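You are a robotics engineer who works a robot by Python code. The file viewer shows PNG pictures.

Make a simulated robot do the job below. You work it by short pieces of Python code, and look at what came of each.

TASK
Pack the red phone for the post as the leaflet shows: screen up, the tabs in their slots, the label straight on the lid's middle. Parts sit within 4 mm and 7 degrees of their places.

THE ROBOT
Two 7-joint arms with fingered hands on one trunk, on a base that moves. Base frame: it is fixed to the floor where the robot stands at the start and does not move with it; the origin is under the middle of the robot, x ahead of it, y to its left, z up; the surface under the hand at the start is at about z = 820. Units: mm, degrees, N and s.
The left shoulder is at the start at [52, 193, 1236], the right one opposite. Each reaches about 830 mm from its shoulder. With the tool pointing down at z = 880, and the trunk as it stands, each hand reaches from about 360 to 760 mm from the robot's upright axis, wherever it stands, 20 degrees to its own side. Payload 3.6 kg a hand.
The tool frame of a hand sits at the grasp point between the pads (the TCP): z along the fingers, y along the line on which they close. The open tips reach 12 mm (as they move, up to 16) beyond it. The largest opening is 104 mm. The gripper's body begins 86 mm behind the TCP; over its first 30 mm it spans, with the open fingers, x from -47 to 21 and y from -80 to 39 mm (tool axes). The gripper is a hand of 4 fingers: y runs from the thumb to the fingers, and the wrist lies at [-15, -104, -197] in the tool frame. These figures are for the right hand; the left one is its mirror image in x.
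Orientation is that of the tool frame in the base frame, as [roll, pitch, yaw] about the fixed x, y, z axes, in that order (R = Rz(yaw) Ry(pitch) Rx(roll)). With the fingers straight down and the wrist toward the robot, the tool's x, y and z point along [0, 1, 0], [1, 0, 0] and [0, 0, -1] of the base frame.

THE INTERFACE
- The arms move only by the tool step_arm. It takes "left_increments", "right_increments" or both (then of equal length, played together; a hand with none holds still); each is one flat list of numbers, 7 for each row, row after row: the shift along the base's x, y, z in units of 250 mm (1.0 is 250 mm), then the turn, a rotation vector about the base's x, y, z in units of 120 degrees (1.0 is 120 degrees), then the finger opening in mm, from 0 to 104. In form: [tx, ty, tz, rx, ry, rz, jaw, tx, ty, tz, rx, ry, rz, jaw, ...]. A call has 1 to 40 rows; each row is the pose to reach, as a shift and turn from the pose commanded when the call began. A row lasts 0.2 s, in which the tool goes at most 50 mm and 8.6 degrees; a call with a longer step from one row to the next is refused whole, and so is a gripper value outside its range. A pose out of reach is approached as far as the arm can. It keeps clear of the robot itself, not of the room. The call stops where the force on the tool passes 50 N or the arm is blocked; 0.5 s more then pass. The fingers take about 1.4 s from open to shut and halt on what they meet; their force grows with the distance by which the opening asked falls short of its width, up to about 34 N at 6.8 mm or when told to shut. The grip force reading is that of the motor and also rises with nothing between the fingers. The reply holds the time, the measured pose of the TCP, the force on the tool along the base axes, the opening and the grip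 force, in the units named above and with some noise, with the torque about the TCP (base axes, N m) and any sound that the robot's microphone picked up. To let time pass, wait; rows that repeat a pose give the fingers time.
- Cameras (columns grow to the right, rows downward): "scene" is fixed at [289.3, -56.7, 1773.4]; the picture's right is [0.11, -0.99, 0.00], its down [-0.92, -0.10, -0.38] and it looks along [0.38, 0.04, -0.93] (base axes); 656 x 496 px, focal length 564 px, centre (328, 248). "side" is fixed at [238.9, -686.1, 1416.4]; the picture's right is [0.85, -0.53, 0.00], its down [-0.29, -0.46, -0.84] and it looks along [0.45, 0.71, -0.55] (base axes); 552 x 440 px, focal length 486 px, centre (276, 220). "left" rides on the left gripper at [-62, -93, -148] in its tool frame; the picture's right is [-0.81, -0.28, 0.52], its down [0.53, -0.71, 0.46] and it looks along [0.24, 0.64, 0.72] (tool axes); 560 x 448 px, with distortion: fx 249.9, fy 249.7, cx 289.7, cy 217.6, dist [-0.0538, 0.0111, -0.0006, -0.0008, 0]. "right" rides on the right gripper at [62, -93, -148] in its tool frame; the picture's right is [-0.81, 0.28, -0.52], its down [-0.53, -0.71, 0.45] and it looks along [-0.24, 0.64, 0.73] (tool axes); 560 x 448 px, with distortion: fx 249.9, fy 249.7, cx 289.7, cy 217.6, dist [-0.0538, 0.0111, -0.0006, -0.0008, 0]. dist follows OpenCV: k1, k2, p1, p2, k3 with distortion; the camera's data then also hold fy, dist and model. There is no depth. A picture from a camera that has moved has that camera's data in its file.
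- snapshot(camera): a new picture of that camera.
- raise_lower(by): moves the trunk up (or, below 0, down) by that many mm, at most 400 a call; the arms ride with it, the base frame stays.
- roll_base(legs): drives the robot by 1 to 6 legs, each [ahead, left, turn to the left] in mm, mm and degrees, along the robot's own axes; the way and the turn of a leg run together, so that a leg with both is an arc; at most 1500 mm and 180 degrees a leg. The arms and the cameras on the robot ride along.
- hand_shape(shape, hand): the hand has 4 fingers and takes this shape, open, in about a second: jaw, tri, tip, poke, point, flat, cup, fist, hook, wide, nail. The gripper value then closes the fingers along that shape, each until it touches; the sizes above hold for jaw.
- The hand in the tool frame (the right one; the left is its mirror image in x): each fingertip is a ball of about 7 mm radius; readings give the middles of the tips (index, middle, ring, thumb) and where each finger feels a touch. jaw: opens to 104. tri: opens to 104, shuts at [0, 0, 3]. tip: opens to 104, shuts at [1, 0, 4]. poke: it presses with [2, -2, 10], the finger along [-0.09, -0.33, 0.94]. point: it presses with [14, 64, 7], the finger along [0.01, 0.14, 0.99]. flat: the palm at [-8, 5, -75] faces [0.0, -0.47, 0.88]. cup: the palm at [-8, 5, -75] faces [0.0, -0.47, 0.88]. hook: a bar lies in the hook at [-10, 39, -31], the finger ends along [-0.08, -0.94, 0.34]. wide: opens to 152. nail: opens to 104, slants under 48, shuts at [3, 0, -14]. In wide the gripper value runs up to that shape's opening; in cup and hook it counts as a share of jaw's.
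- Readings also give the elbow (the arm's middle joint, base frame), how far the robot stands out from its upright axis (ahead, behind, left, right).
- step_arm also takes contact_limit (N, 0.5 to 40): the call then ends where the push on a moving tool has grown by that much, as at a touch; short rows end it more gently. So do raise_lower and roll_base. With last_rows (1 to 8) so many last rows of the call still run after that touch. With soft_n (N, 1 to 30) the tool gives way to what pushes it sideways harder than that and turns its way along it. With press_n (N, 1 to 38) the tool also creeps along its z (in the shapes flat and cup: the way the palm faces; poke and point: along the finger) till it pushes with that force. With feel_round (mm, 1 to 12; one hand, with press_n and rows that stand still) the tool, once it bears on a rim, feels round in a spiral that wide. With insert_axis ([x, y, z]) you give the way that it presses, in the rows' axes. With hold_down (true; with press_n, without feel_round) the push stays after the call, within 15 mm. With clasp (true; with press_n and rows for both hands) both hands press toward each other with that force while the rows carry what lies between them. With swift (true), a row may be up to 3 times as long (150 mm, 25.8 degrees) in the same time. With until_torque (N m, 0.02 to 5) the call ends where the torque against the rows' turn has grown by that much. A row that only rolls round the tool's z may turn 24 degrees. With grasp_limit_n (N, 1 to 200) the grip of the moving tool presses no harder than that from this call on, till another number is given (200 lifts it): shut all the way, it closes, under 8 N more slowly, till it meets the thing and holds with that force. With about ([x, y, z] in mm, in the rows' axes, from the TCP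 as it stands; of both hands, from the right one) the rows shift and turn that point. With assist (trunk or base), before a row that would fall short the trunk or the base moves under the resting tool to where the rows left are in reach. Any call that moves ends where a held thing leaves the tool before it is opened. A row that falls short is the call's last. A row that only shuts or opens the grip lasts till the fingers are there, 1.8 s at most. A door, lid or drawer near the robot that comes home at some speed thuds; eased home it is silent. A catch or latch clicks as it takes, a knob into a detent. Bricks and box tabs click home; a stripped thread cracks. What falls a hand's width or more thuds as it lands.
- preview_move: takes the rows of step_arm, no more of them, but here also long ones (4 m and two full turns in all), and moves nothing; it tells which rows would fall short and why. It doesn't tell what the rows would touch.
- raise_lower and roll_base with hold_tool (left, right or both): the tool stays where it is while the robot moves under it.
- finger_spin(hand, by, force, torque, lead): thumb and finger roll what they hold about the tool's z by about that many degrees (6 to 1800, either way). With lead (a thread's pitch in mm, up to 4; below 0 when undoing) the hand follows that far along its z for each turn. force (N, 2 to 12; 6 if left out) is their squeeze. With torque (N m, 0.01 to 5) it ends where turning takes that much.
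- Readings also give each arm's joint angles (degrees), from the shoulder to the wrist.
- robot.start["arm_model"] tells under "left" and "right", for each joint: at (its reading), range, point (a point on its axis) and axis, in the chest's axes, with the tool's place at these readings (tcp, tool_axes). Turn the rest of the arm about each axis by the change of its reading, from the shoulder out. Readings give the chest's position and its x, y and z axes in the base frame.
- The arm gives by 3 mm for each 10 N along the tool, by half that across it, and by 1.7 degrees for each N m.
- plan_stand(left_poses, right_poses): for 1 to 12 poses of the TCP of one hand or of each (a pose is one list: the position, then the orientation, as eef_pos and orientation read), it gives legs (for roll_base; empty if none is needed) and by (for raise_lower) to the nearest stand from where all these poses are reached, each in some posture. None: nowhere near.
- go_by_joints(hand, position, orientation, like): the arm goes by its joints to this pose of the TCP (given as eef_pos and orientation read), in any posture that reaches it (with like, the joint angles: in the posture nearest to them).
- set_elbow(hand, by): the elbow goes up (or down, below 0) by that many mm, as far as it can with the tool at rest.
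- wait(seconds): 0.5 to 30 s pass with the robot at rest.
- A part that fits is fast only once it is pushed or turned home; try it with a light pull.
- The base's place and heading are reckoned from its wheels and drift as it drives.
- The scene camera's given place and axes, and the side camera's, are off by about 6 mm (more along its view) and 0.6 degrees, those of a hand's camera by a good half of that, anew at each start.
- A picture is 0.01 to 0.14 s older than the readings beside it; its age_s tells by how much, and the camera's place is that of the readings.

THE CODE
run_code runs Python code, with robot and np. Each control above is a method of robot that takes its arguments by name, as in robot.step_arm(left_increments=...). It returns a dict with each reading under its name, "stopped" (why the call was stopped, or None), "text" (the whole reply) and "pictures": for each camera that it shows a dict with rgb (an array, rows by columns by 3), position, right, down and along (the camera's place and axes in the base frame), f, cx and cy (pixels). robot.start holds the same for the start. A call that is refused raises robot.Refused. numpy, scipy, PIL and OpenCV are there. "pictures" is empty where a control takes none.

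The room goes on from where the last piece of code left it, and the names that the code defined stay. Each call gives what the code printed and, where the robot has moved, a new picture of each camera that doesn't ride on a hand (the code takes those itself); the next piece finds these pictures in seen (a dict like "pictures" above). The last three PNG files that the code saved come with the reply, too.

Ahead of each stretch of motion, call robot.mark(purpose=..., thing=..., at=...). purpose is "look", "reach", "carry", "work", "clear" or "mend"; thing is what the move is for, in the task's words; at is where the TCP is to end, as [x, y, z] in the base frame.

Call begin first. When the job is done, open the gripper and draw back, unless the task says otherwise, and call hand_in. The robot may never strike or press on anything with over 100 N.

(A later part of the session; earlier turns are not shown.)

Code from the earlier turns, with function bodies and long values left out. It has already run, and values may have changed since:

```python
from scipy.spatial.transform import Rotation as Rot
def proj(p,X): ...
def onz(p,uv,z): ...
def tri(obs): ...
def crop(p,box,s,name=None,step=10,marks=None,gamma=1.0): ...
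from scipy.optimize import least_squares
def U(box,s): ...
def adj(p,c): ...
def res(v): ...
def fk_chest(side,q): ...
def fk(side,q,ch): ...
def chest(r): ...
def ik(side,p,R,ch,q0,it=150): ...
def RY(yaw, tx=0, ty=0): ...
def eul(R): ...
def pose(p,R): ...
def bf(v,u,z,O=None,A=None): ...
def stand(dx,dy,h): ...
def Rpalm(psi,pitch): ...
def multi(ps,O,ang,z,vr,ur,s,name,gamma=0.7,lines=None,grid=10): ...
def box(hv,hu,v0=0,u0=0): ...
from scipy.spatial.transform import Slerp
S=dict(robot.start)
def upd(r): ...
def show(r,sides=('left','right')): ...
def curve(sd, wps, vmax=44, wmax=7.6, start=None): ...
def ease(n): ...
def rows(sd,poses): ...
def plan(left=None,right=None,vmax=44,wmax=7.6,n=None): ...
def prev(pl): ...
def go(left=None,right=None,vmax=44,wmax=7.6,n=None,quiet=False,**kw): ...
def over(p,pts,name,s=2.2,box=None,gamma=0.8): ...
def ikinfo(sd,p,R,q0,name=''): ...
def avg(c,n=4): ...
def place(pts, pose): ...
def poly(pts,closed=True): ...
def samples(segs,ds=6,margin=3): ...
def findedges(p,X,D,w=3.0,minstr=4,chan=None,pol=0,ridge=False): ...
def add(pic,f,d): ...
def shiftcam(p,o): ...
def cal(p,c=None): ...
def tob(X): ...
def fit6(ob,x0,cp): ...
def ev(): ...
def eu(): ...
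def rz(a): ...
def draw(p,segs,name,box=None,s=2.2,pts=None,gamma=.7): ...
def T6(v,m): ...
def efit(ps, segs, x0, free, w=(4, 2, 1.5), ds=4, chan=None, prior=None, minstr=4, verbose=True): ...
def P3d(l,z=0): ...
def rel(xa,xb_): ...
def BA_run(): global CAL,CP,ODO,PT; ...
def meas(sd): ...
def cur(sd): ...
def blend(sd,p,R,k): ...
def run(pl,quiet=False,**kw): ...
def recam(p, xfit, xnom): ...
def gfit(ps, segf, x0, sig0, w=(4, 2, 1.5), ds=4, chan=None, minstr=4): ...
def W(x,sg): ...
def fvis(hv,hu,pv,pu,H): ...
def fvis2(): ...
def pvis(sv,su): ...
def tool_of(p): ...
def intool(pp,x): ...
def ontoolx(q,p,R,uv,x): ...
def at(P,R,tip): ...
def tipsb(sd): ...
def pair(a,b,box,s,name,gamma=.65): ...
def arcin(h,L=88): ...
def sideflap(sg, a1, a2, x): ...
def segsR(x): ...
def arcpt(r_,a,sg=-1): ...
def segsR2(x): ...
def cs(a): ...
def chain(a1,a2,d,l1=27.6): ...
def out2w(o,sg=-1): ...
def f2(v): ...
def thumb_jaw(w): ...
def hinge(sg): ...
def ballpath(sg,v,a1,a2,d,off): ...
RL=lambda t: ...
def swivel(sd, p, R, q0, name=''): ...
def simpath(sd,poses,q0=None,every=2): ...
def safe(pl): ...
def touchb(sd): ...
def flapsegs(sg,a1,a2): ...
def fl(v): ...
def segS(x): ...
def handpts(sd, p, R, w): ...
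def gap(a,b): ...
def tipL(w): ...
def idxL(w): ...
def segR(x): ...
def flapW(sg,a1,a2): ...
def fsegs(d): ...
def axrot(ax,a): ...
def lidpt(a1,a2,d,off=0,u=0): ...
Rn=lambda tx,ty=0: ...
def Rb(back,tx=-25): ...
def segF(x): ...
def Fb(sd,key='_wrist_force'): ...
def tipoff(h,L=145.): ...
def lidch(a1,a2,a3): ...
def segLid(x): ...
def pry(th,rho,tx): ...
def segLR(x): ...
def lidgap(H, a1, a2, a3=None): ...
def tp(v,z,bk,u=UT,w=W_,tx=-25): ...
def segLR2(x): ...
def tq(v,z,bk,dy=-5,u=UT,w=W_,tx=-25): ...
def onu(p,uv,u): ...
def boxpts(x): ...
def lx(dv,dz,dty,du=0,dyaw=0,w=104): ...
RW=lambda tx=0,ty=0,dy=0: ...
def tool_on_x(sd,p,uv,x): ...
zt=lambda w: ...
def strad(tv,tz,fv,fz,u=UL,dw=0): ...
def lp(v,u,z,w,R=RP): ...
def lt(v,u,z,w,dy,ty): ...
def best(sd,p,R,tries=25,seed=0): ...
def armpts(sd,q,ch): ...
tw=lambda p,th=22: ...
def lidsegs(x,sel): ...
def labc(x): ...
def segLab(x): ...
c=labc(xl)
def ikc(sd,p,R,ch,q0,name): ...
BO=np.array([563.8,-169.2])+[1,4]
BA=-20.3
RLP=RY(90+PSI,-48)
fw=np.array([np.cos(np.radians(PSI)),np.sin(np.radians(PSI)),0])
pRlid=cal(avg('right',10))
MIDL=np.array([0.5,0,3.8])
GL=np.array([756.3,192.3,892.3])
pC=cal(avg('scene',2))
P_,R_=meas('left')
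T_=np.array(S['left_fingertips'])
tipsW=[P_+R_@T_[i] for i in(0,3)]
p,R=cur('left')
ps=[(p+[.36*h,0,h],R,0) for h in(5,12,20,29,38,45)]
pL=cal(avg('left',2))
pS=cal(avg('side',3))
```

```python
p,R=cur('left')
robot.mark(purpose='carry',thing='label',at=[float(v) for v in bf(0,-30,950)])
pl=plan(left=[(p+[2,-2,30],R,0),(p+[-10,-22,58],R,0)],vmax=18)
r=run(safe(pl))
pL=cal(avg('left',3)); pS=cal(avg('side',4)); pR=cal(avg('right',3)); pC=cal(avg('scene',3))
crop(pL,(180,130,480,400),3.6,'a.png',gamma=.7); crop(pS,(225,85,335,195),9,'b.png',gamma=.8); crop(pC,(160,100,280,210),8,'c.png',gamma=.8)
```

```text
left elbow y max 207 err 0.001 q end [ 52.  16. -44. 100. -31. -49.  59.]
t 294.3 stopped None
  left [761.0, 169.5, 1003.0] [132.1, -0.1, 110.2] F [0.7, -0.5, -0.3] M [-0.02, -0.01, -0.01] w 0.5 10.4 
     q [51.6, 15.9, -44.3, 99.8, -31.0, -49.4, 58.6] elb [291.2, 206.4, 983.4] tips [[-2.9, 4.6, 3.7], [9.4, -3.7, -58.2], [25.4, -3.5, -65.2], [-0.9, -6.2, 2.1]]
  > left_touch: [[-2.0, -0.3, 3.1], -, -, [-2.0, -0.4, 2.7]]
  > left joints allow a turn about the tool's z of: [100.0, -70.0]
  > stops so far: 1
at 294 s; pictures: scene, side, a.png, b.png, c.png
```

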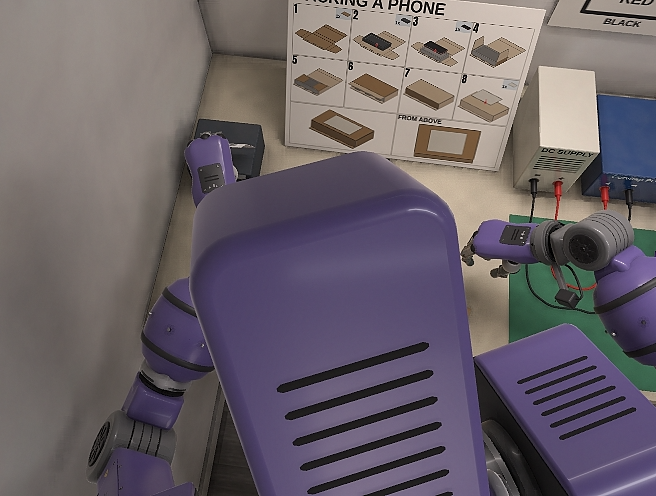

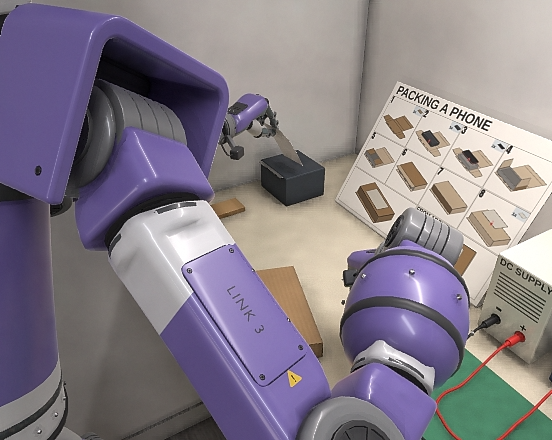

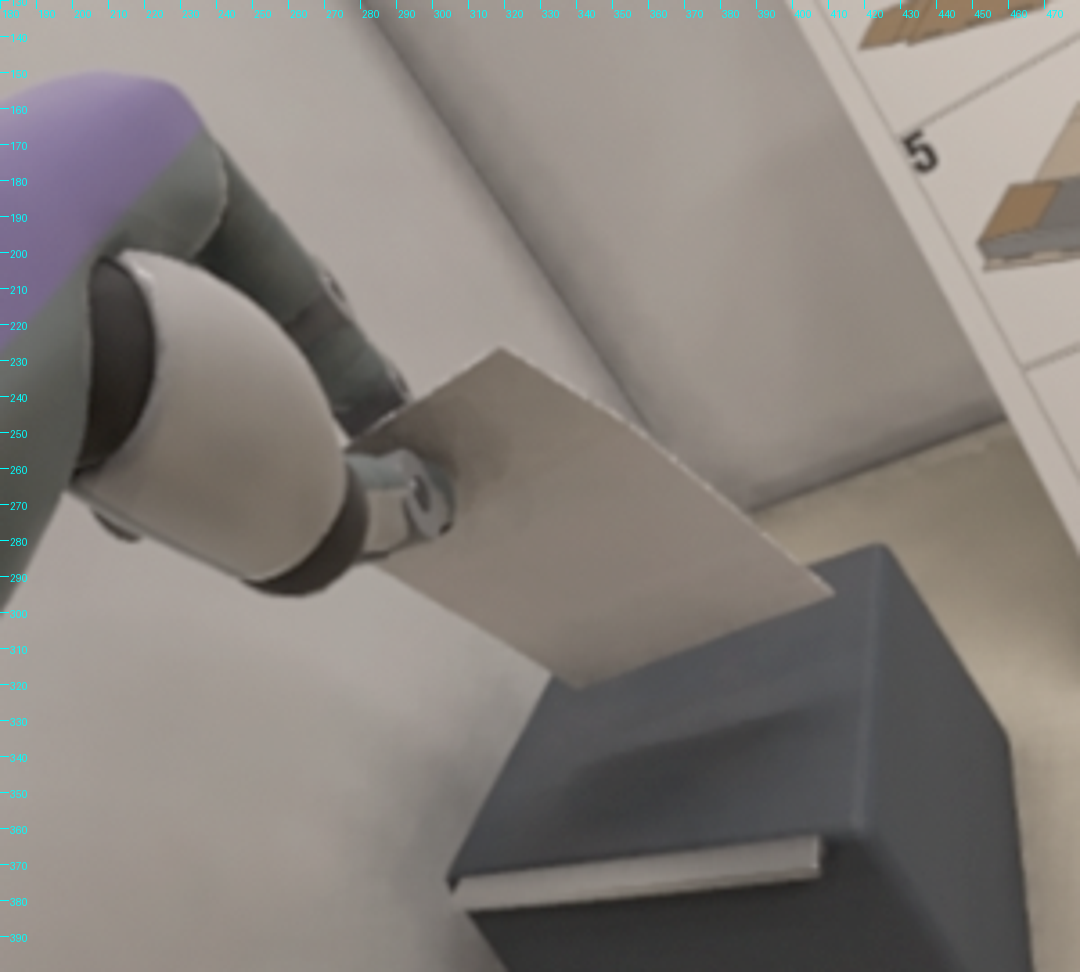

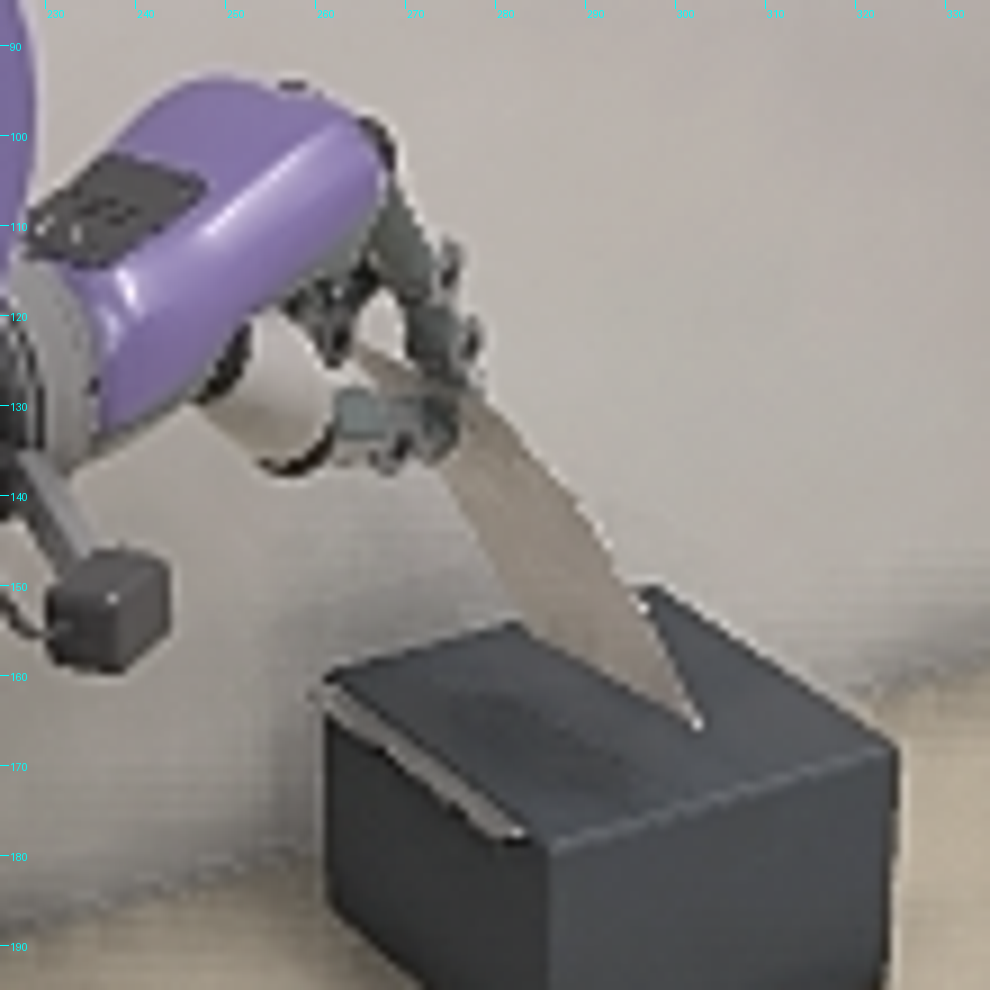

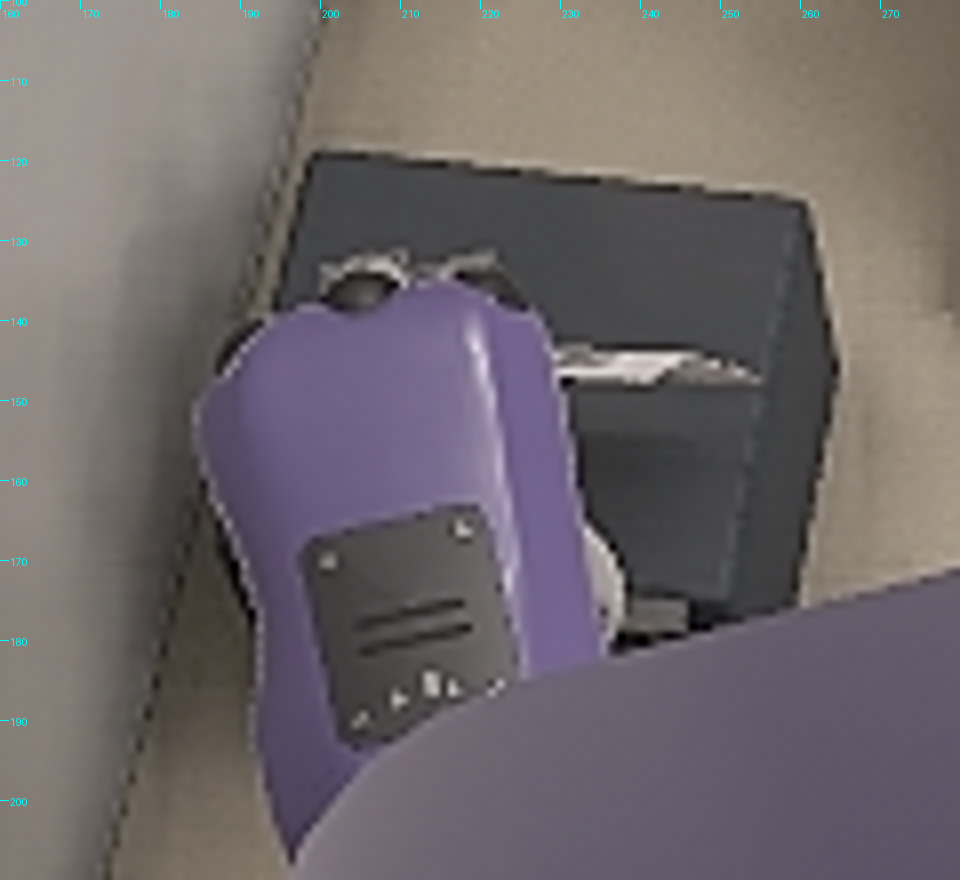

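```python
LL,LW=120.0,79.5; PIN=np.array([-2,-0.3,2.9])
def labshape(x,P,R):
    # x: rotvec(3, deg, tool frame), s0, t0, total bend (deg), twist (deg); returns f(s,t) in world; s from the held end, t to the hand's +x
    Rl=R@Rot.from_rotvec(np.radians(x[:3])).as_matrix(); s0,t0,bend,tw_=x[3:7]
    ss=np.linspace(0,LL,61); q=np.clip((ss-s0)/(LL-s0),0,1); ang=np.radians(bend)*(1-(1-q)**3)
    zz=np.r_[0,np.cumsum(np.cos((ang[1:]+ang[:-1])/2)*np.diff(ss))]; yy=np.r_[0,np.cumsum(-np.sin((ang[1:]+ang[:-1])/2)*np.diff(ss))]
    zz-=np.interp(s0,ss,zz)
    def f(s,t):
        a=np.interp(s,ss,ang); w=np.radians(tw_)*np.interp(s,ss,q)
        n=np.array([0,np.cos(a),np.sin(a)])
        return P+R@PIN+Rl@(np.array([-t0,np.interp(s,ss,yy),np.interp(s,ss,zz)])+t*(np.cos(w)*np.array([1,0,0])+np.sin(w)*n))
    return f
P_,R_=meas('left'); h=LW/2
a_=U((180,130),3.6); b_=U((225,85),9); c_=U((160,100),8)
ob=[(pL,a_(501,347),(0,-h)),(pL,a_(837,594),(LL,-h)),(pL,a_(576,691),(LL,h)),(pS,b_(701,730),(LL,-h)),(pC,c_(762,380),(LL,-h))]
def res(y): 
    f=labshape(y[:7],P_,R_); return np.concatenate([(proj(p if p is pL else shiftcam(p,[y[7],y[8],0]),f(*st_))-np.array(o))*(1 if p is pL else .6) for p,o,st_ in ob]+[(y[3:]-[15,0,20,0,3,7])/[3,2,20,5,2,2]])
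s=least_squares(res,[0,-20,0,15,0,20,0,3,7]); print(s.x.round(1),s.fun.round(1))
def segH(x):
    f=labshape(x,P_,R_); e=lambda t,a,b,n:[(f(u0,t),f(u1,t)) for u0,u1 in zip(np.linspace(a,b,n+1)[:-1],np.linspace(a,b,n+1)[1:])]
    return [e(-h,0,LL,4)+e(h,65,LL,2)+[(f(LL,-h),f(LL,h)),(f(0,-h),f(0,-h+22))]]
xh=gfit([pL],segH,s.x[:7],[8,8,8,3,2,10,4],w=(3,1.5),ds=3); print(xh.round(1))
draw(pL,segH(xh)[0],'a.png',(180,170,440,350),4.5)
f=labshape(xh,P_,R_); print({k:f(*v).round(1) for k,v in dict(nr=(0,-h),nl=(0,h),fr=(LL,-h),fl=(LL,h)).items()})
pS2=shiftcam(pS,[s.x[7],s.x[8],0]); draw(pS2,segH(xh)[0],'b.png',(245,105,325,185),10)
```

```text
[  3.3 -14.6   9.1  15.3   0.1  17.3   1.1   3.4   5.4] [-0.   0.  -0.2  0.  -0.1  0.   0.7  0.6  0.7  0.2  0.1  0.  -0.1  0.2
  0.2 -0.8]
   seg res [(0, 9, -0.3), (1, 9, 0.8), (2, 9, 0.2), (3, 9, -0.2), (4, 9, 0.1), (5, 9, 0.0), (6, 26, -0.0), (7, 7, -0.0)]
[  4.6 -15.1  11.5  16.1   0.7  15.4  -0.9]
{'nr': array([ 753.3,  128.1, 1014. ]), 'nl': array([ 751.5,  207.5, 1011. ]), 'fr': array([820.1, 125.8, 915. ]), 'fl': array([817.1, 205.1, 911.3])}
at 294 s; pictures: a.png, b.png
```

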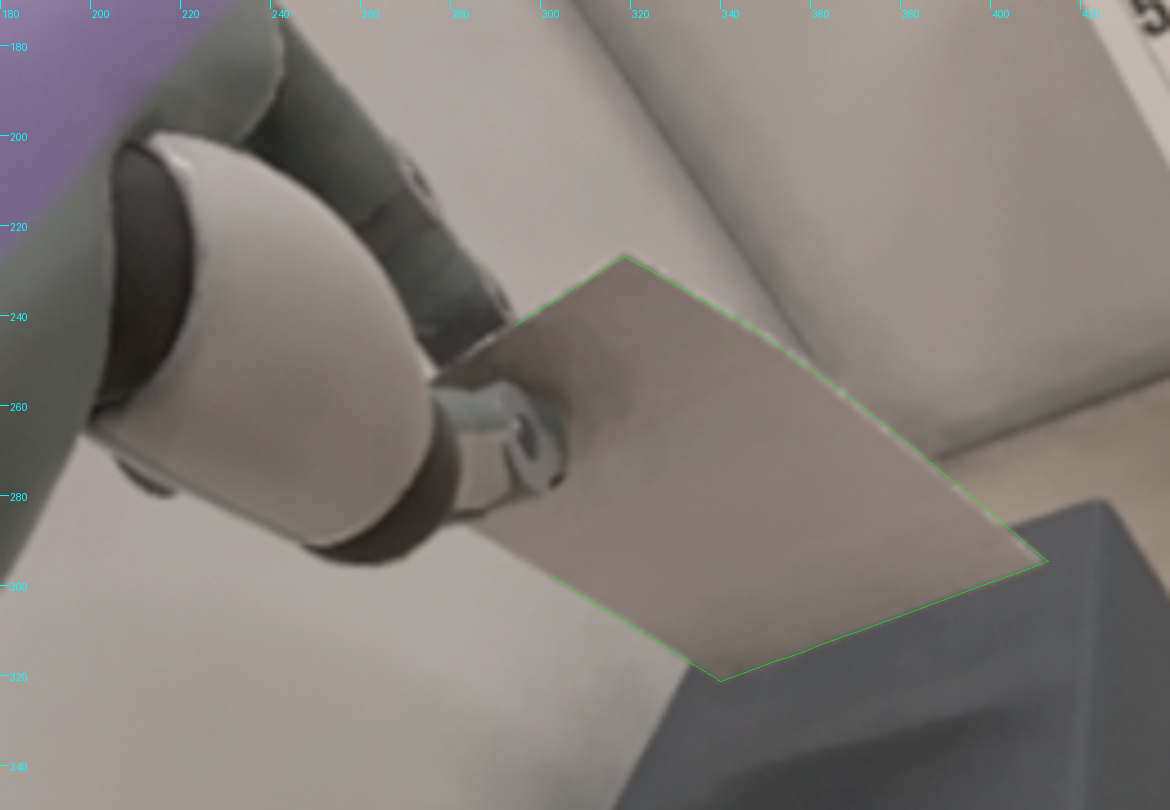

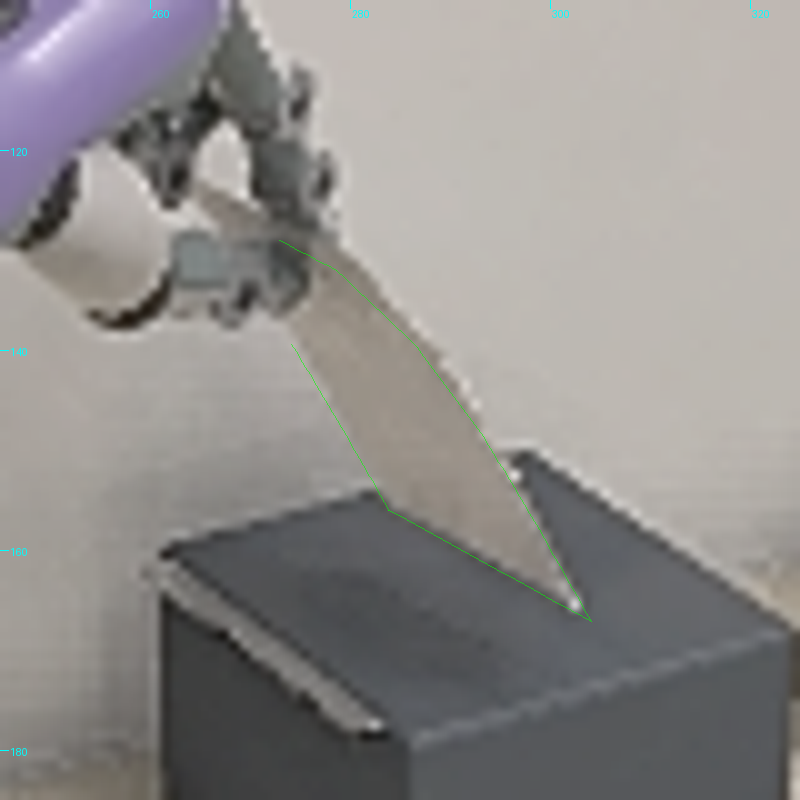

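```python
from scipy.optimize import minimize
br=U((0,0),2.2)
ob=[(br(438,176),(-1,1)),(br(597,290),(1,1)),(br(423,566),(1,-1)),(br(135,402),(-1,-1))]
s=least_squares(lambda x:np.concatenate([proj(pRlid,bf(a*52.1,b*95.8,x[3],x[:2],x[2]))-np.array(o) for o,(a,b) in ob]),[*BO,BA,852.5]); print(s.x.round(2),s.fun.round(1))
def segLidR(x):
    f=lambda v,u: bf(v,u,x[3],x[:2],x[2]); hv,hu=x[4],x[5]
    return [[(f(hv,-hu),f(hv,hu)),(f(-hv,hu),f(hv,hu)),(f(-hv,-hu+30),f(-hv,hu)),(f(-hv,-hu),f(hv,-hu))]]
xb=gfit([pRlid],segLidR,[*s.x,52.1,95.8],[2,2,1,3,.5,.01],w=(2,1.5),minstr=2); print(xb.round(2))
draw(pRlid,segLidR(xb)[0],'a.png',(40,60,290,280),4.6)
def elast(h,phi,L=104.,lg=74.,n=26,x0=None):
    ds=L/n
    def geo(th):
        z=h-np.r_[0,np.cumsum(np.sin(th)*ds)]; x=np.r_[0,np.cumsum(np.cos(th)*ds)]; return x,z
    def E(th):
        x,z=geo(th); k=np.diff(np.r_[np.radians(phi),th]); wq=np.r_[2,np.ones(n-1)]
        return 0.5*np.sum(wq*k*k)/ds+np.sum((z[1:]+z[:-1])/2)*ds/lg**3
    th0=np.full(n,np.arcsin(min(.95,h/L))) if x0 is None else x0
    o=minimize(lambda t:E(t)*1e3,th0,constraints=dict(type='ineq',fun=lambda t:geo(t)[1][1:]),method='SLSQP',options=dict(maxiter=400)); return geo(o.x),o.x
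for phi in(46,40):
    print(phi)
    for hh in(95,85,80,70,60,50,40,30,24,18):
        (x_,z_),th=elast(hh,phi); print('  h',hh,'X',x_[-1].round(1),'tip z',z_[-1].round(1),'tip slope',np.degrees(th[-1]).round(),'flat',(z_<0.5).sum()*4)
```

```text
[ 562.53 -167.52  -19.91  849.7 ] [-0.6  1.   0.1  1.4  1.6 -0.9 -1.2 -0.6]
   seg res [(0, 45, 0.0), (1, 26, 0.0), (2, 40, 0.0), (3, 26, -0.0)]
[ 562.89 -168.32  -19.77  851.98   51.76   95.8 ]
46
  h 95 X 56.8 tip z 8.2 tip slope 60.0 flat 0
  h 85 X 59.7 tip z 0.0 tip slope 57.0 flat 4
  h 80 X 66.4 tip z 0.0 tip slope 50.0 flat 4
  h 70 X 76.7 tip z 0.0 tip slope 38.0 flat 4
  h 60 X 84.2 tip z 0.0 tip slope 27.0 flat 4
  h 50 X 89.7 tip z 0.0 tip slope 18.0 flat 4
  h 40 X 93.6 tip z 0.0 tip slope 8.0 flat 4
  h 30 X 96.2 tip z 0.0 tip slope -0.0 flat 28
  h 24 X 97.9 tip z 0.0 tip slope -0.0 flat 40
  h 18 X 99.5 tip z 0.0 tip slope 0.0 flat 60
40
  h 95 X 63.7 tip z 13.2 tip slope 56.0 flat 0
  h 85 X 63.7 tip z 3.2 tip slope 56.0 flat 0
  h 80 X 66.1 tip z 0.0 tip slope 53.0 flat 4
  h 70 X 76.9 tip z 0.0 tip slope 41.0 flat 4
  h 60 X 84.7 tip z 0.0 tip slope 30.0 flat 4
  h 50 X 90.5 tip z 0.0 tip slope 20.0 flat 4
  h 40 X 94.6 tip z 0.0 tip slope 11.0 flat 4
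  h 30 X 97.3 tip z 0.0 tip slope 2.0 flat 12
  h 24 X 98.7 tip z 0.0 tip slope -0.0 flat 36
  h 18 X 100.1 tip z 0.0 tip slope -0.0 flat 52
at 294 s; pictures: a.png
```

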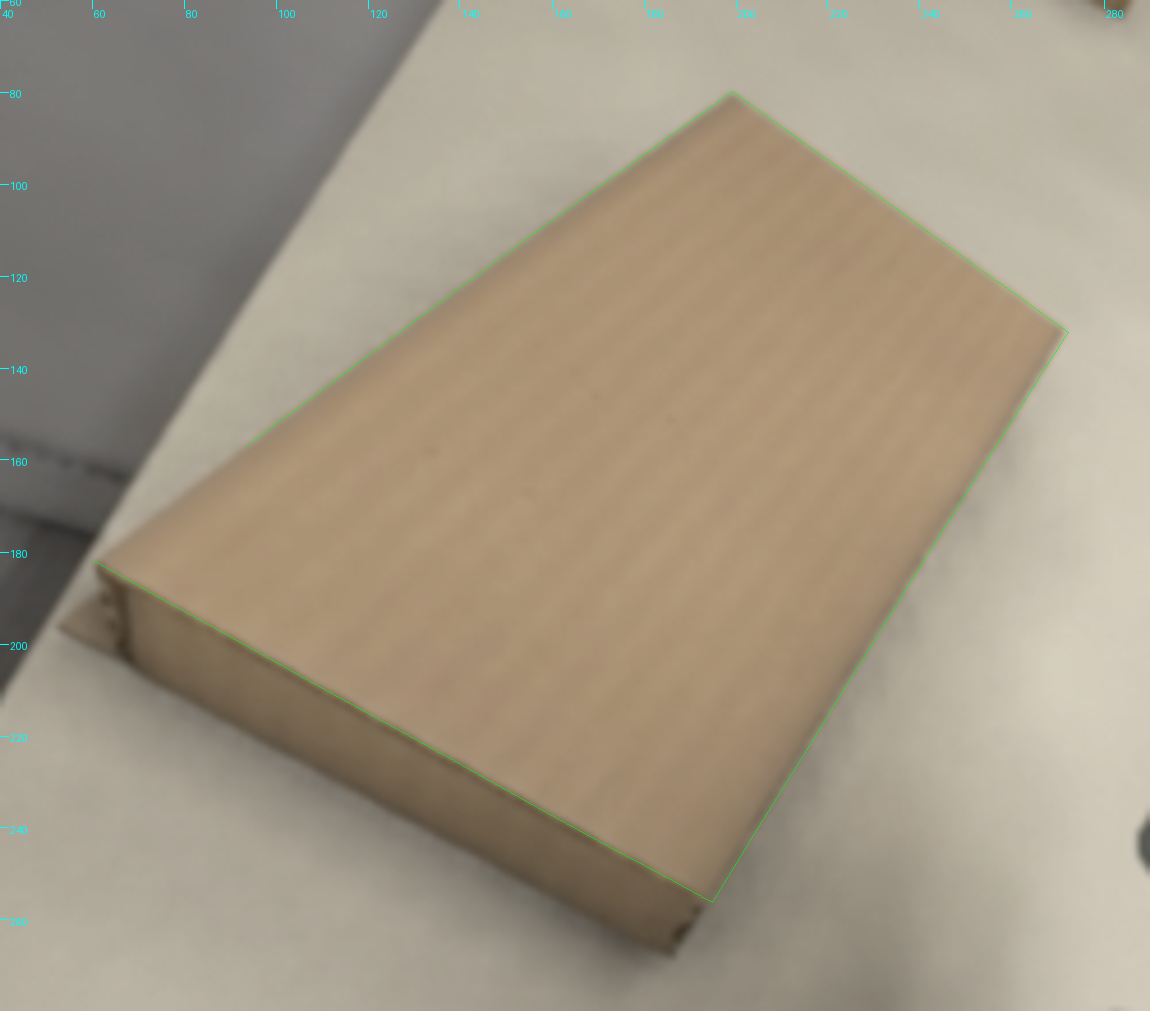

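```python
BO=xb[:2].copy(); BA=float(xb[2]); ZL=852.0
RLAB=Rot.from_rotvec(np.radians(xh[:3])).as_matrix()
def Rlay(phi,dyaw=0,roll=0):
    z=-np.cos(np.radians(phi))*eu()-np.sin(np.radians(phi))*np.array([0,0,1.]); x=ev(); y=np.cross(z,x)
    return rz(dyaw)@axrot(eu(),roll)@np.stack([x,y,z],1)@RLAB.T
def lay(u,h,phi=42,v=0,**k): R=Rlay(phi,**k); return (at(bf(v+xh[4],u,ZL+h),R,PIN),R,0)
hov=lay(1.5,93); print(np.round(eul(hov[1]),1)); f=labshape(xh,hov[0],hov[1]); print({k:tob(f(*v)).round(1) for k,v in dict(nr=(0,-h),nl=(0,h),fr=(LL,-h),fl=(LL,h)).items()})
p,R=cur('left'); sl=Slerp([0,1],Rot.from_matrix([R,hov[1]]))
wl=[(np.array([738,70,1000.]),sl(.2).as_matrix(),0),(np.array([670,-75,985.]),sl(.55).as_matrix(),0),(hov[0]+[6,-2,8],sl(.96).as_matrix(),0),hov]
pl=plan(left=wl,vmax=40,wmax=7.2); o=simpath('left',pl['left'],every=2)
AR=armpts('right',S['right_joint angles'],chest(S)); print([gap(armpts('left',e[0],chest(S)),AR)[0] for e in o])
dn=[lay(-60+X_,h_) for h_,X_ in((84,61.5),(70,76.8),(50,90.2),(30,97),(18,100))]
o2=simpath('left',dn,q0=o[-1][0],every=1); print([gap(armpts('left',e[0],chest(S)),AR)[0] for e in o2]); prev({'left':pl['left']+dn})
```

```text
[127.2  -0.8  -0.8]
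{'nr': array([-39.7,  13.5, 955.8]), 'nl': array([ 39.8,  13.5, 955.8]), 'fr': array([-39.7, -60.6, 862. ]), 'fl': array([ 39.7, -59.5, 861.3])}
    0 [ 51.  17. -46. 102. -29. -47.  58.] 0.0 [286. 208. 984.]
    2 [ 51.  21. -51. 106. -21. -39.  56.] 0.0 [275. 223. 988.]
    4 [ 54.  24. -57. 108. -14. -30.  54.] 0.0 [272. 241. 998.]
    6 [ 58.  27. -65. 108.  -7. -19.  52.] 0.0 [ 279.  256. 1014.]
    8 [ 65.  28. -74. 106.  -2.  -7.  52.] 0.0 [ 297.  271. 1037.]
    10 [ 73.  27. -85. 102.   2.   6.  53.] 0.0 [ 322.  276. 1062.]
    12 [ 80.  24. -94.  97.   1.  19.  56.] 0.0 [ 350.  268. 1082.]
    14 [  84.   18. -100.   89.   -0.   34.   59.] 0.0 [ 376.  251. 1095.]
    16 [  85.   15. -103.   82.   -2.   46.   59.] 0.0 [ 390.  237. 1098.]
[np.float64(261.1), np.float64(254.4), np.float64(251.7), np.float64(250.6), np.float64(248.6), np.float64(229.5), np.float64(204.3), np.float64(176.2), np.float64(148.3), np.float64(123.0), np.float64(98.9), np.float64(78.7), np.float64(66.0), np.float64(57.8), np.float64(52.5), np.float64(55.5), np.float64(59.2)]
    0 [  84.   14. -103.   80.   -2.   47.   59.] 0.001 [ 389.  233. 1093.]
    1 [  83.   14. -103.   76.   -2.   51.   58.] 0.0 [ 386.  232. 1088.]
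    2 [  82.   14. -103.   71.   -3.   55.   56.] 0.0 [ 385.  226. 1080.]
    3 [  80.   12. -103.   65.   -3.   58.   55.] 0.0 [ 384.  217. 1070.]
    4 [  79.   11. -103.   62.   -3.   60.   54.] 0.0 [ 384.  210. 1064.]
[np.float64(60.7), np.float64(65.6), np.float64(68.2), np.float64(69.0), np.float64(71.3)]
rows {'left': 22} every row is in reach
left fingertips at the last pose, as now bent (base frame): [[576.0, -135.0, 872.0], [589.0, -81.0, 904.0], [605.0, -75.0, 907.0], [579.0, -127.0, 865.0]]
at 294 s; pictures: scene, side
```

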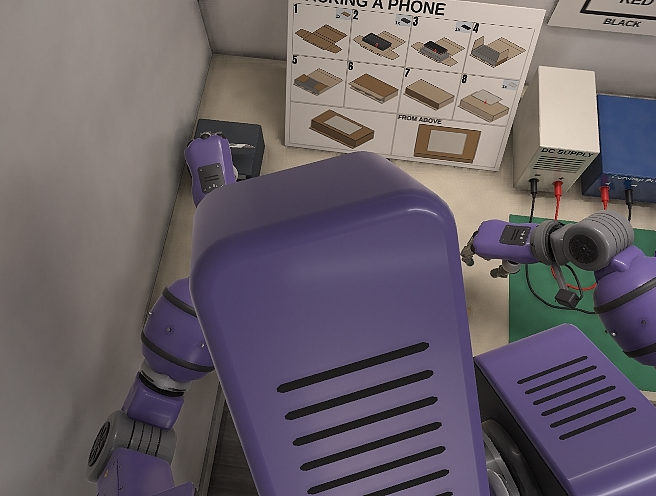

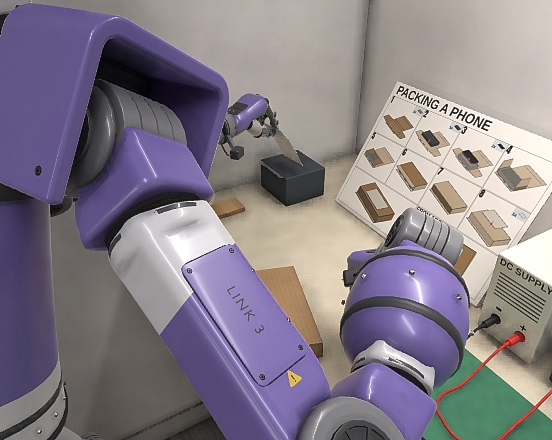

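```python
def trial(wl,show_=False):
    pl=plan(left=wl,vmax=42,wmax=7.4); o=simpath('left',pl['left'],every=2 if show_ else 0); o2=simpath('left',dn,q0=o[-1][0],every=0)
    print(len(o),'elbow max',max(e[2][1] for e in o+o2).round(),'min|J6|',min(abs(e[0][5]) for e in o).round(),'end',o[-1][0].round(),o2[-1][0].round(),round(o2[-1][1],3),'gapR',min(gap(armpts('left',e[0],chest(S)),AR)[0] for e in o))
    return pl
for a,b,c2 in (((690,20,1000),105,-25),((620,-110,985),60,-15),((575,-155,965),15,-30)),(((700,10,1000),110,-35),((620,-130,985),75,-20),((570,-165,965),25,-25)),(((690,30,1000),100,-20),((620,-90,985),50,-5),((575,-155,965),8,-20)),(((680,0,995),105,-30),((600,-140,980),65,-25),((568,-168,960),20,-38)):
    pl=trial([(np.array(w[0],float),RY(w[1],w[2]),0) for w in(a,b,c2)]+[hov])
```

```text
22 elbow max 211.0 min|J6| 52.0 end [ 52.   7. -52.  82. 115. -67. -84.] [  52.    5.  -50.   62.  119.  -76. -100.] 0.0 gapR 54.8
23 elbow max 219.0 min|J6| 44.0 end [ 54.   9. -56.  82. 119. -64. -85.] [  54.    6.  -54.   62.  122.  -74. -101.] 0.0 gapR 51.5
24 elbow max 204.0 min|J6| 54.0 end [ 48.   3. -45.  82. 108. -73. -82.] [ 49.   2. -43.  62. 111. -80. -98.] 0.0 gapR 51.3
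21 elbow max 265.0 min|J6| 17.0 end [ 62.  13. -68.  82. 132. -57. -92.] [  59.    9.  -66.   62.  134.  -69. -106.] 0.0 gapR 52.1
at 294 s; pictures: none, as the robot has not moved
```

```python
wl=[(np.array([690,30,1000.]),RY(100,-21),0),(np.array([620,-90,990.]),RY(50,-7),0),(np.array([575,-155,975.]),RY(8,-22),0),hov]
pl=trial(wl,True)
def lowz(x_):
    y=xh.copy(); Rl=x_[1]@RLAB; el=np.degrees(np.arcsin(-Rl[2,2])); y[5]=xh[5]*np.cos(np.radians(el+8))/np.cos(np.radians(54)); f=labshape(y,x_[0],x_[1]); return min(f(LL,-h)[2],f(LL,h)[2])
print([round(lowz(x_)) for x_ in pl['left']])
robot.mark(purpose='carry',thing='label',at=[float(v) for v in hov[0]])
rest=pl['left'][11:]
r=run(safe({'left':pl['left'][:11]}))
```

```text
0 [ 52.  16. -46. 104. -26. -54.  55.] 0.0 [291. 204. 985.]
    2 [ 54.  12. -50. 113. -13. -72.  45.] 0.0 [309. 188. 987.]
    4 [ 56.   7. -51. 116.  -2. -85.  38.] 0.0 [331. 170. 993.]
    6 [ 58.   8. -52. 118.  10. -84.  31.] 0.0 [334. 176. 997.]
    8 [ 60.   8. -53. 117.  23. -83.  22.] 0.0 [ 343.  181. 1006.]
    10 [ 63.   8. -54. 115.  36. -82.  13.] 0.0 [ 356.  182. 1017.]
    12 [ 63.   8. -54. 113.  47. -77.   1.] 0.0 [ 354.  184. 1017.]
    14 [ 62.   9. -55. 110.  59. -71. -13.] 0.0 [ 349.  185. 1013.]
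    16 [ 62.   8. -56. 105.  72. -69. -31.] 0.0 [ 350.  182. 1012.]
    18 [ 57.   8. -53.  99.  86. -66. -50.] 0.0 [334. 175. 996.]
    20 [ 51.   6. -48.  90. 100. -67. -70.] 0.0 [312. 156. 975.]
    22 [ 48.   4. -45.  82. 108. -72. -82.] 0.0 [307. 139. 968.]
23 elbow max 204.0 min|J6| 54.0 end [ 48.   4. -45.  82. 108. -72. -82.] [ 50.   2. -43.  62. 112. -80. -98.] 0.0 gapR 50.8
[908, 903, 898, 893, 890, 888, 887, 885, 883, 880, 878, 876, 875, 873, 872, 870, 868, 866, 865, 863, 862, 861, 860]
left elbow y max 204 err 0.0 q end [ 63.   8. -54. 115.  36. -82.  13.]
t 297.0 stopped None
  left [626.8, -81.5, 991.3] [171.6, -0.3, 54.6] F [-0.2, 0.2, 0.2] M [0.02, -0.02, -0.05] w 0.9 10.7 
     q [63.2, 7.7, -54.1, 114.4, 36.5, -81.7, 12.5] elb [355.7, 183.3, 1017.2] tips [[-2.4, 4.1, 3.7], [9.4, -3.7, -58.2], [25.4, -3.5, -65.2], [-0.9, -6.2, 2.1]]
  > left_touch: [[-0.9, 0.1, 2.7], -, -, [-1.8, -0.2, 3.3]]
  > left joints allow a turn about the tool's z of: [190.0, -70.0]
  > stops so far: 1
at 297 s; pictures: scene, side
```

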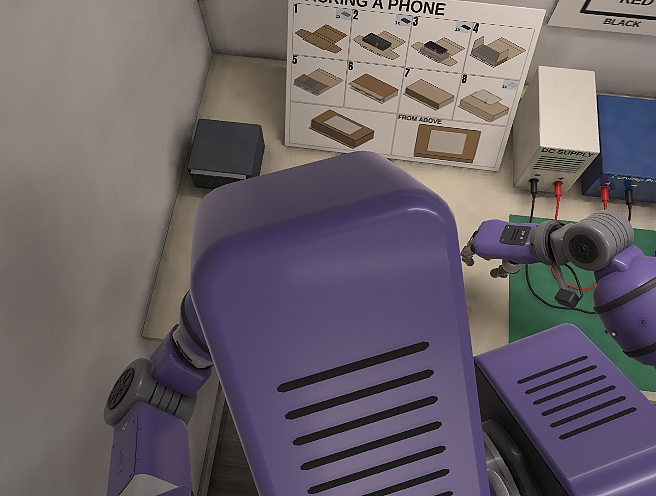

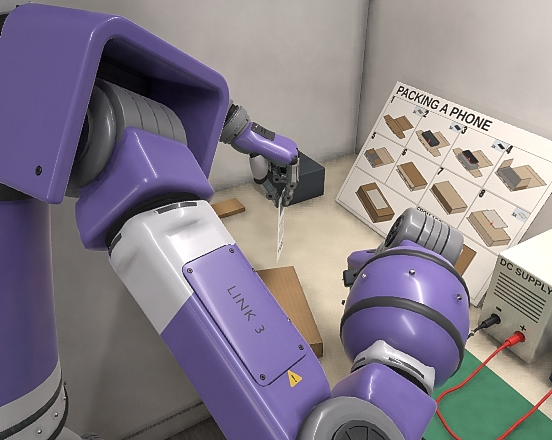

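```python
pL=cal(avg('left',3)); pR=cal(avg('right',3)); P_,R_=meas('left')
y=xh.copy(); y[5]=3
draw(pL,segH(y)[0],'a.png',(180,150,480,380),3.8)
f=labshape(y,P_,R_); cs4=[f(0,-h),f(LL,-h),f(LL,h),f(0,h)]
draw(pR,[(cs4[i],cs4[(i+1)%4]) for i in range(4)],'b.png',(150,0,400,200),4)
```

```text
at 297 s; pictures: a.png, b.png
```

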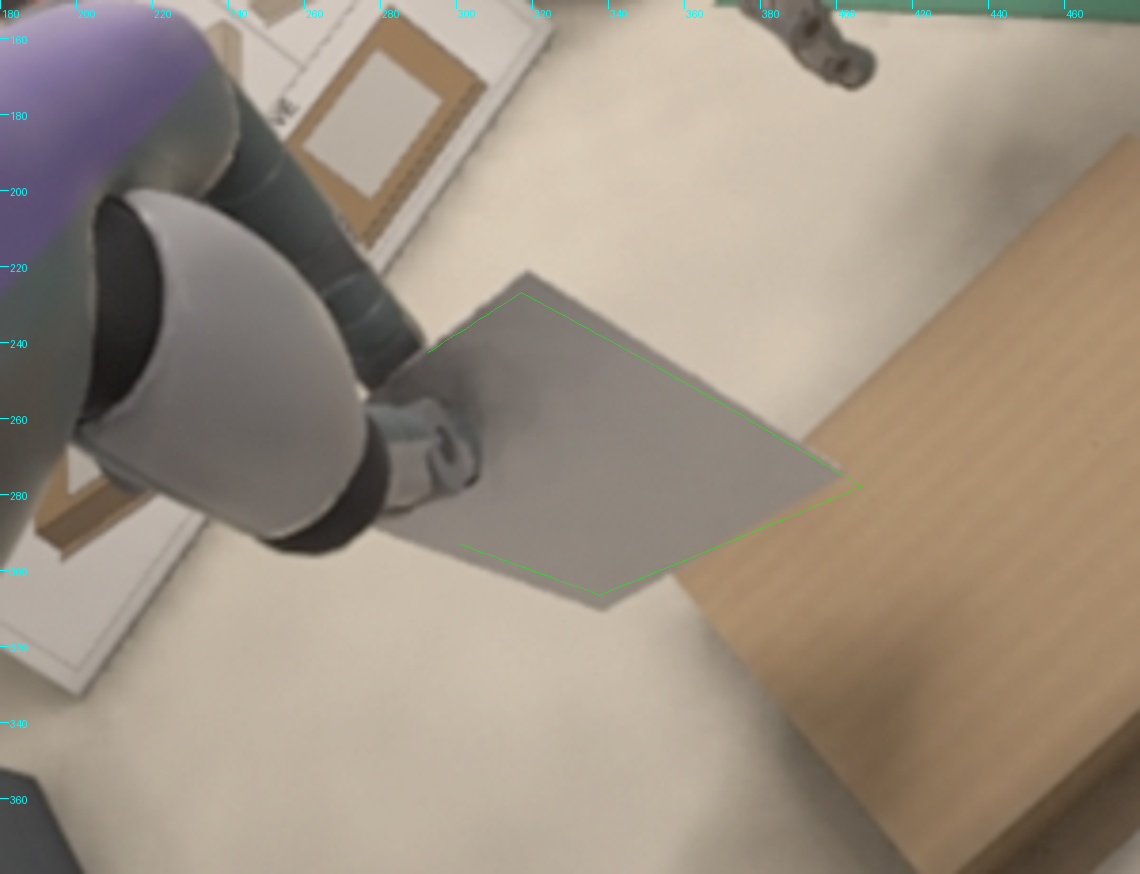

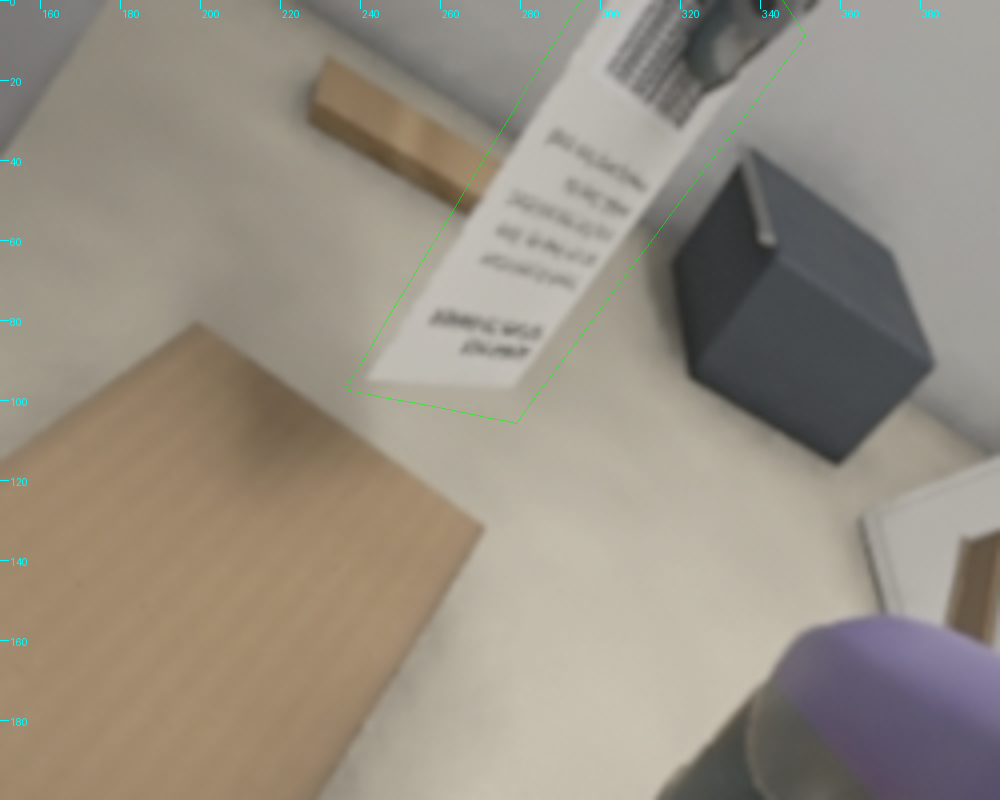

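```python
a_=U((180,150),3.8); b_=U((150,0),4)
ob=[(pL,a_(528,269),(0,-h)),(pL,a_(845,477),(LL,-h)),(pL,a_(604,611),(LL,h)),(pR,b_(365,379),(LL,-h)),(pR,b_(515,388),(LL,h))]
def res(y): 
    f=labshape(y,P_,R_); return np.concatenate([(proj(p,f(*st_))-np.array(o)) for p,o,st_ in ob]+[(y[3:]-[16,0.5,3,0])/[2,1.5,5,5]])
s=least_squares(res,y); print(s.x.round(1),s.fun.round(1))
xh2=s.x.copy(); xh[:3]=xh2[:3]; RLAB=Rot.from_rotvec(np.radians(xh[:3])).as_matrix()
hov=lay(1.5,97); print(np.round(eul(hov[1]),1))
wl=[(np.array([578,-152,977.]),RY(12,-22),0),hov]
pl=plan(left=wl,vmax=42,wmax=7.2); print([round(lowz(x_)) for x_ in pl['left']]); o=simpath('left',pl['left'],every=0); print(min(gap(armpts('left',e[0],chest(S)),AR)[0] for e in o))
r=run(safe(pl))
pL=cal(avg('left',3)); pR=cal(avg('right',5)); P_,R_=meas('left')
crop(pL,(0,0,560,448),2,'a.png',gamma=.7,step=20)
f=labshape(xh,P_,R_); e_=lambda t:[(f(a,t),f(a+20,t)) for a in range(0,120,20)]
tg=[bf(a*39.75,b*60,ZL) for a,b in((-1,-1),(1,-1),(1,1),(-1,1))]
draw(pR,e_(h)+e_(-h)+[(f(LL,-h),f(LL,h))]+[(tg[i],tg[(i+1)%4]) for i in range(4)],'b.png',(40,0,320,280),4)
```

```text
[  3.7 -13.4   8.9  20.3   3.3   6.1  -4.8] [-1.5 -0.1  1.8 -0.6 -3.1  1.  -1.8  1.9 -0.5  1.2  2.2  1.9  0.6 -1. ]
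[128.   -1.8  -3.8]
[879, 878, 876, 875, 873, 871, 869, 868, 867, 866, 865, 864, 864]
52.0
left elbow y max 188 err 0.0 q end [ 51.   3. -47.  80. 110. -74. -83.]
t 300.1 stopped None
  left [565.9, -165.3, 951.4] [127.8, -1.6, -3.8] F [0.2, 0.4, 0.9] M [0.0, 0.01, 0.01] w 1.2 10.2 
     q [50.2, 2.8, -45.8, 79.9, 109.3, -74.8, -82.5] elb [317.3, 140.3, 973.6] tips [[-1.4, 3.8, 3.7], [9.4, -3.7, -58.2], [25.4, -3.5, -65.2], [-0.9, -6.2, 2.1]]
  > left_touch: [[-1.8, 1.0, 3.3], -, -, [-2.0, -1.1, 2.9]]
  > left joints allow a turn about the tool's z of: [110.0, -160.0]
  > stops so far: 1
at 300 s; pictures: scene, side, a.png, b.png
```

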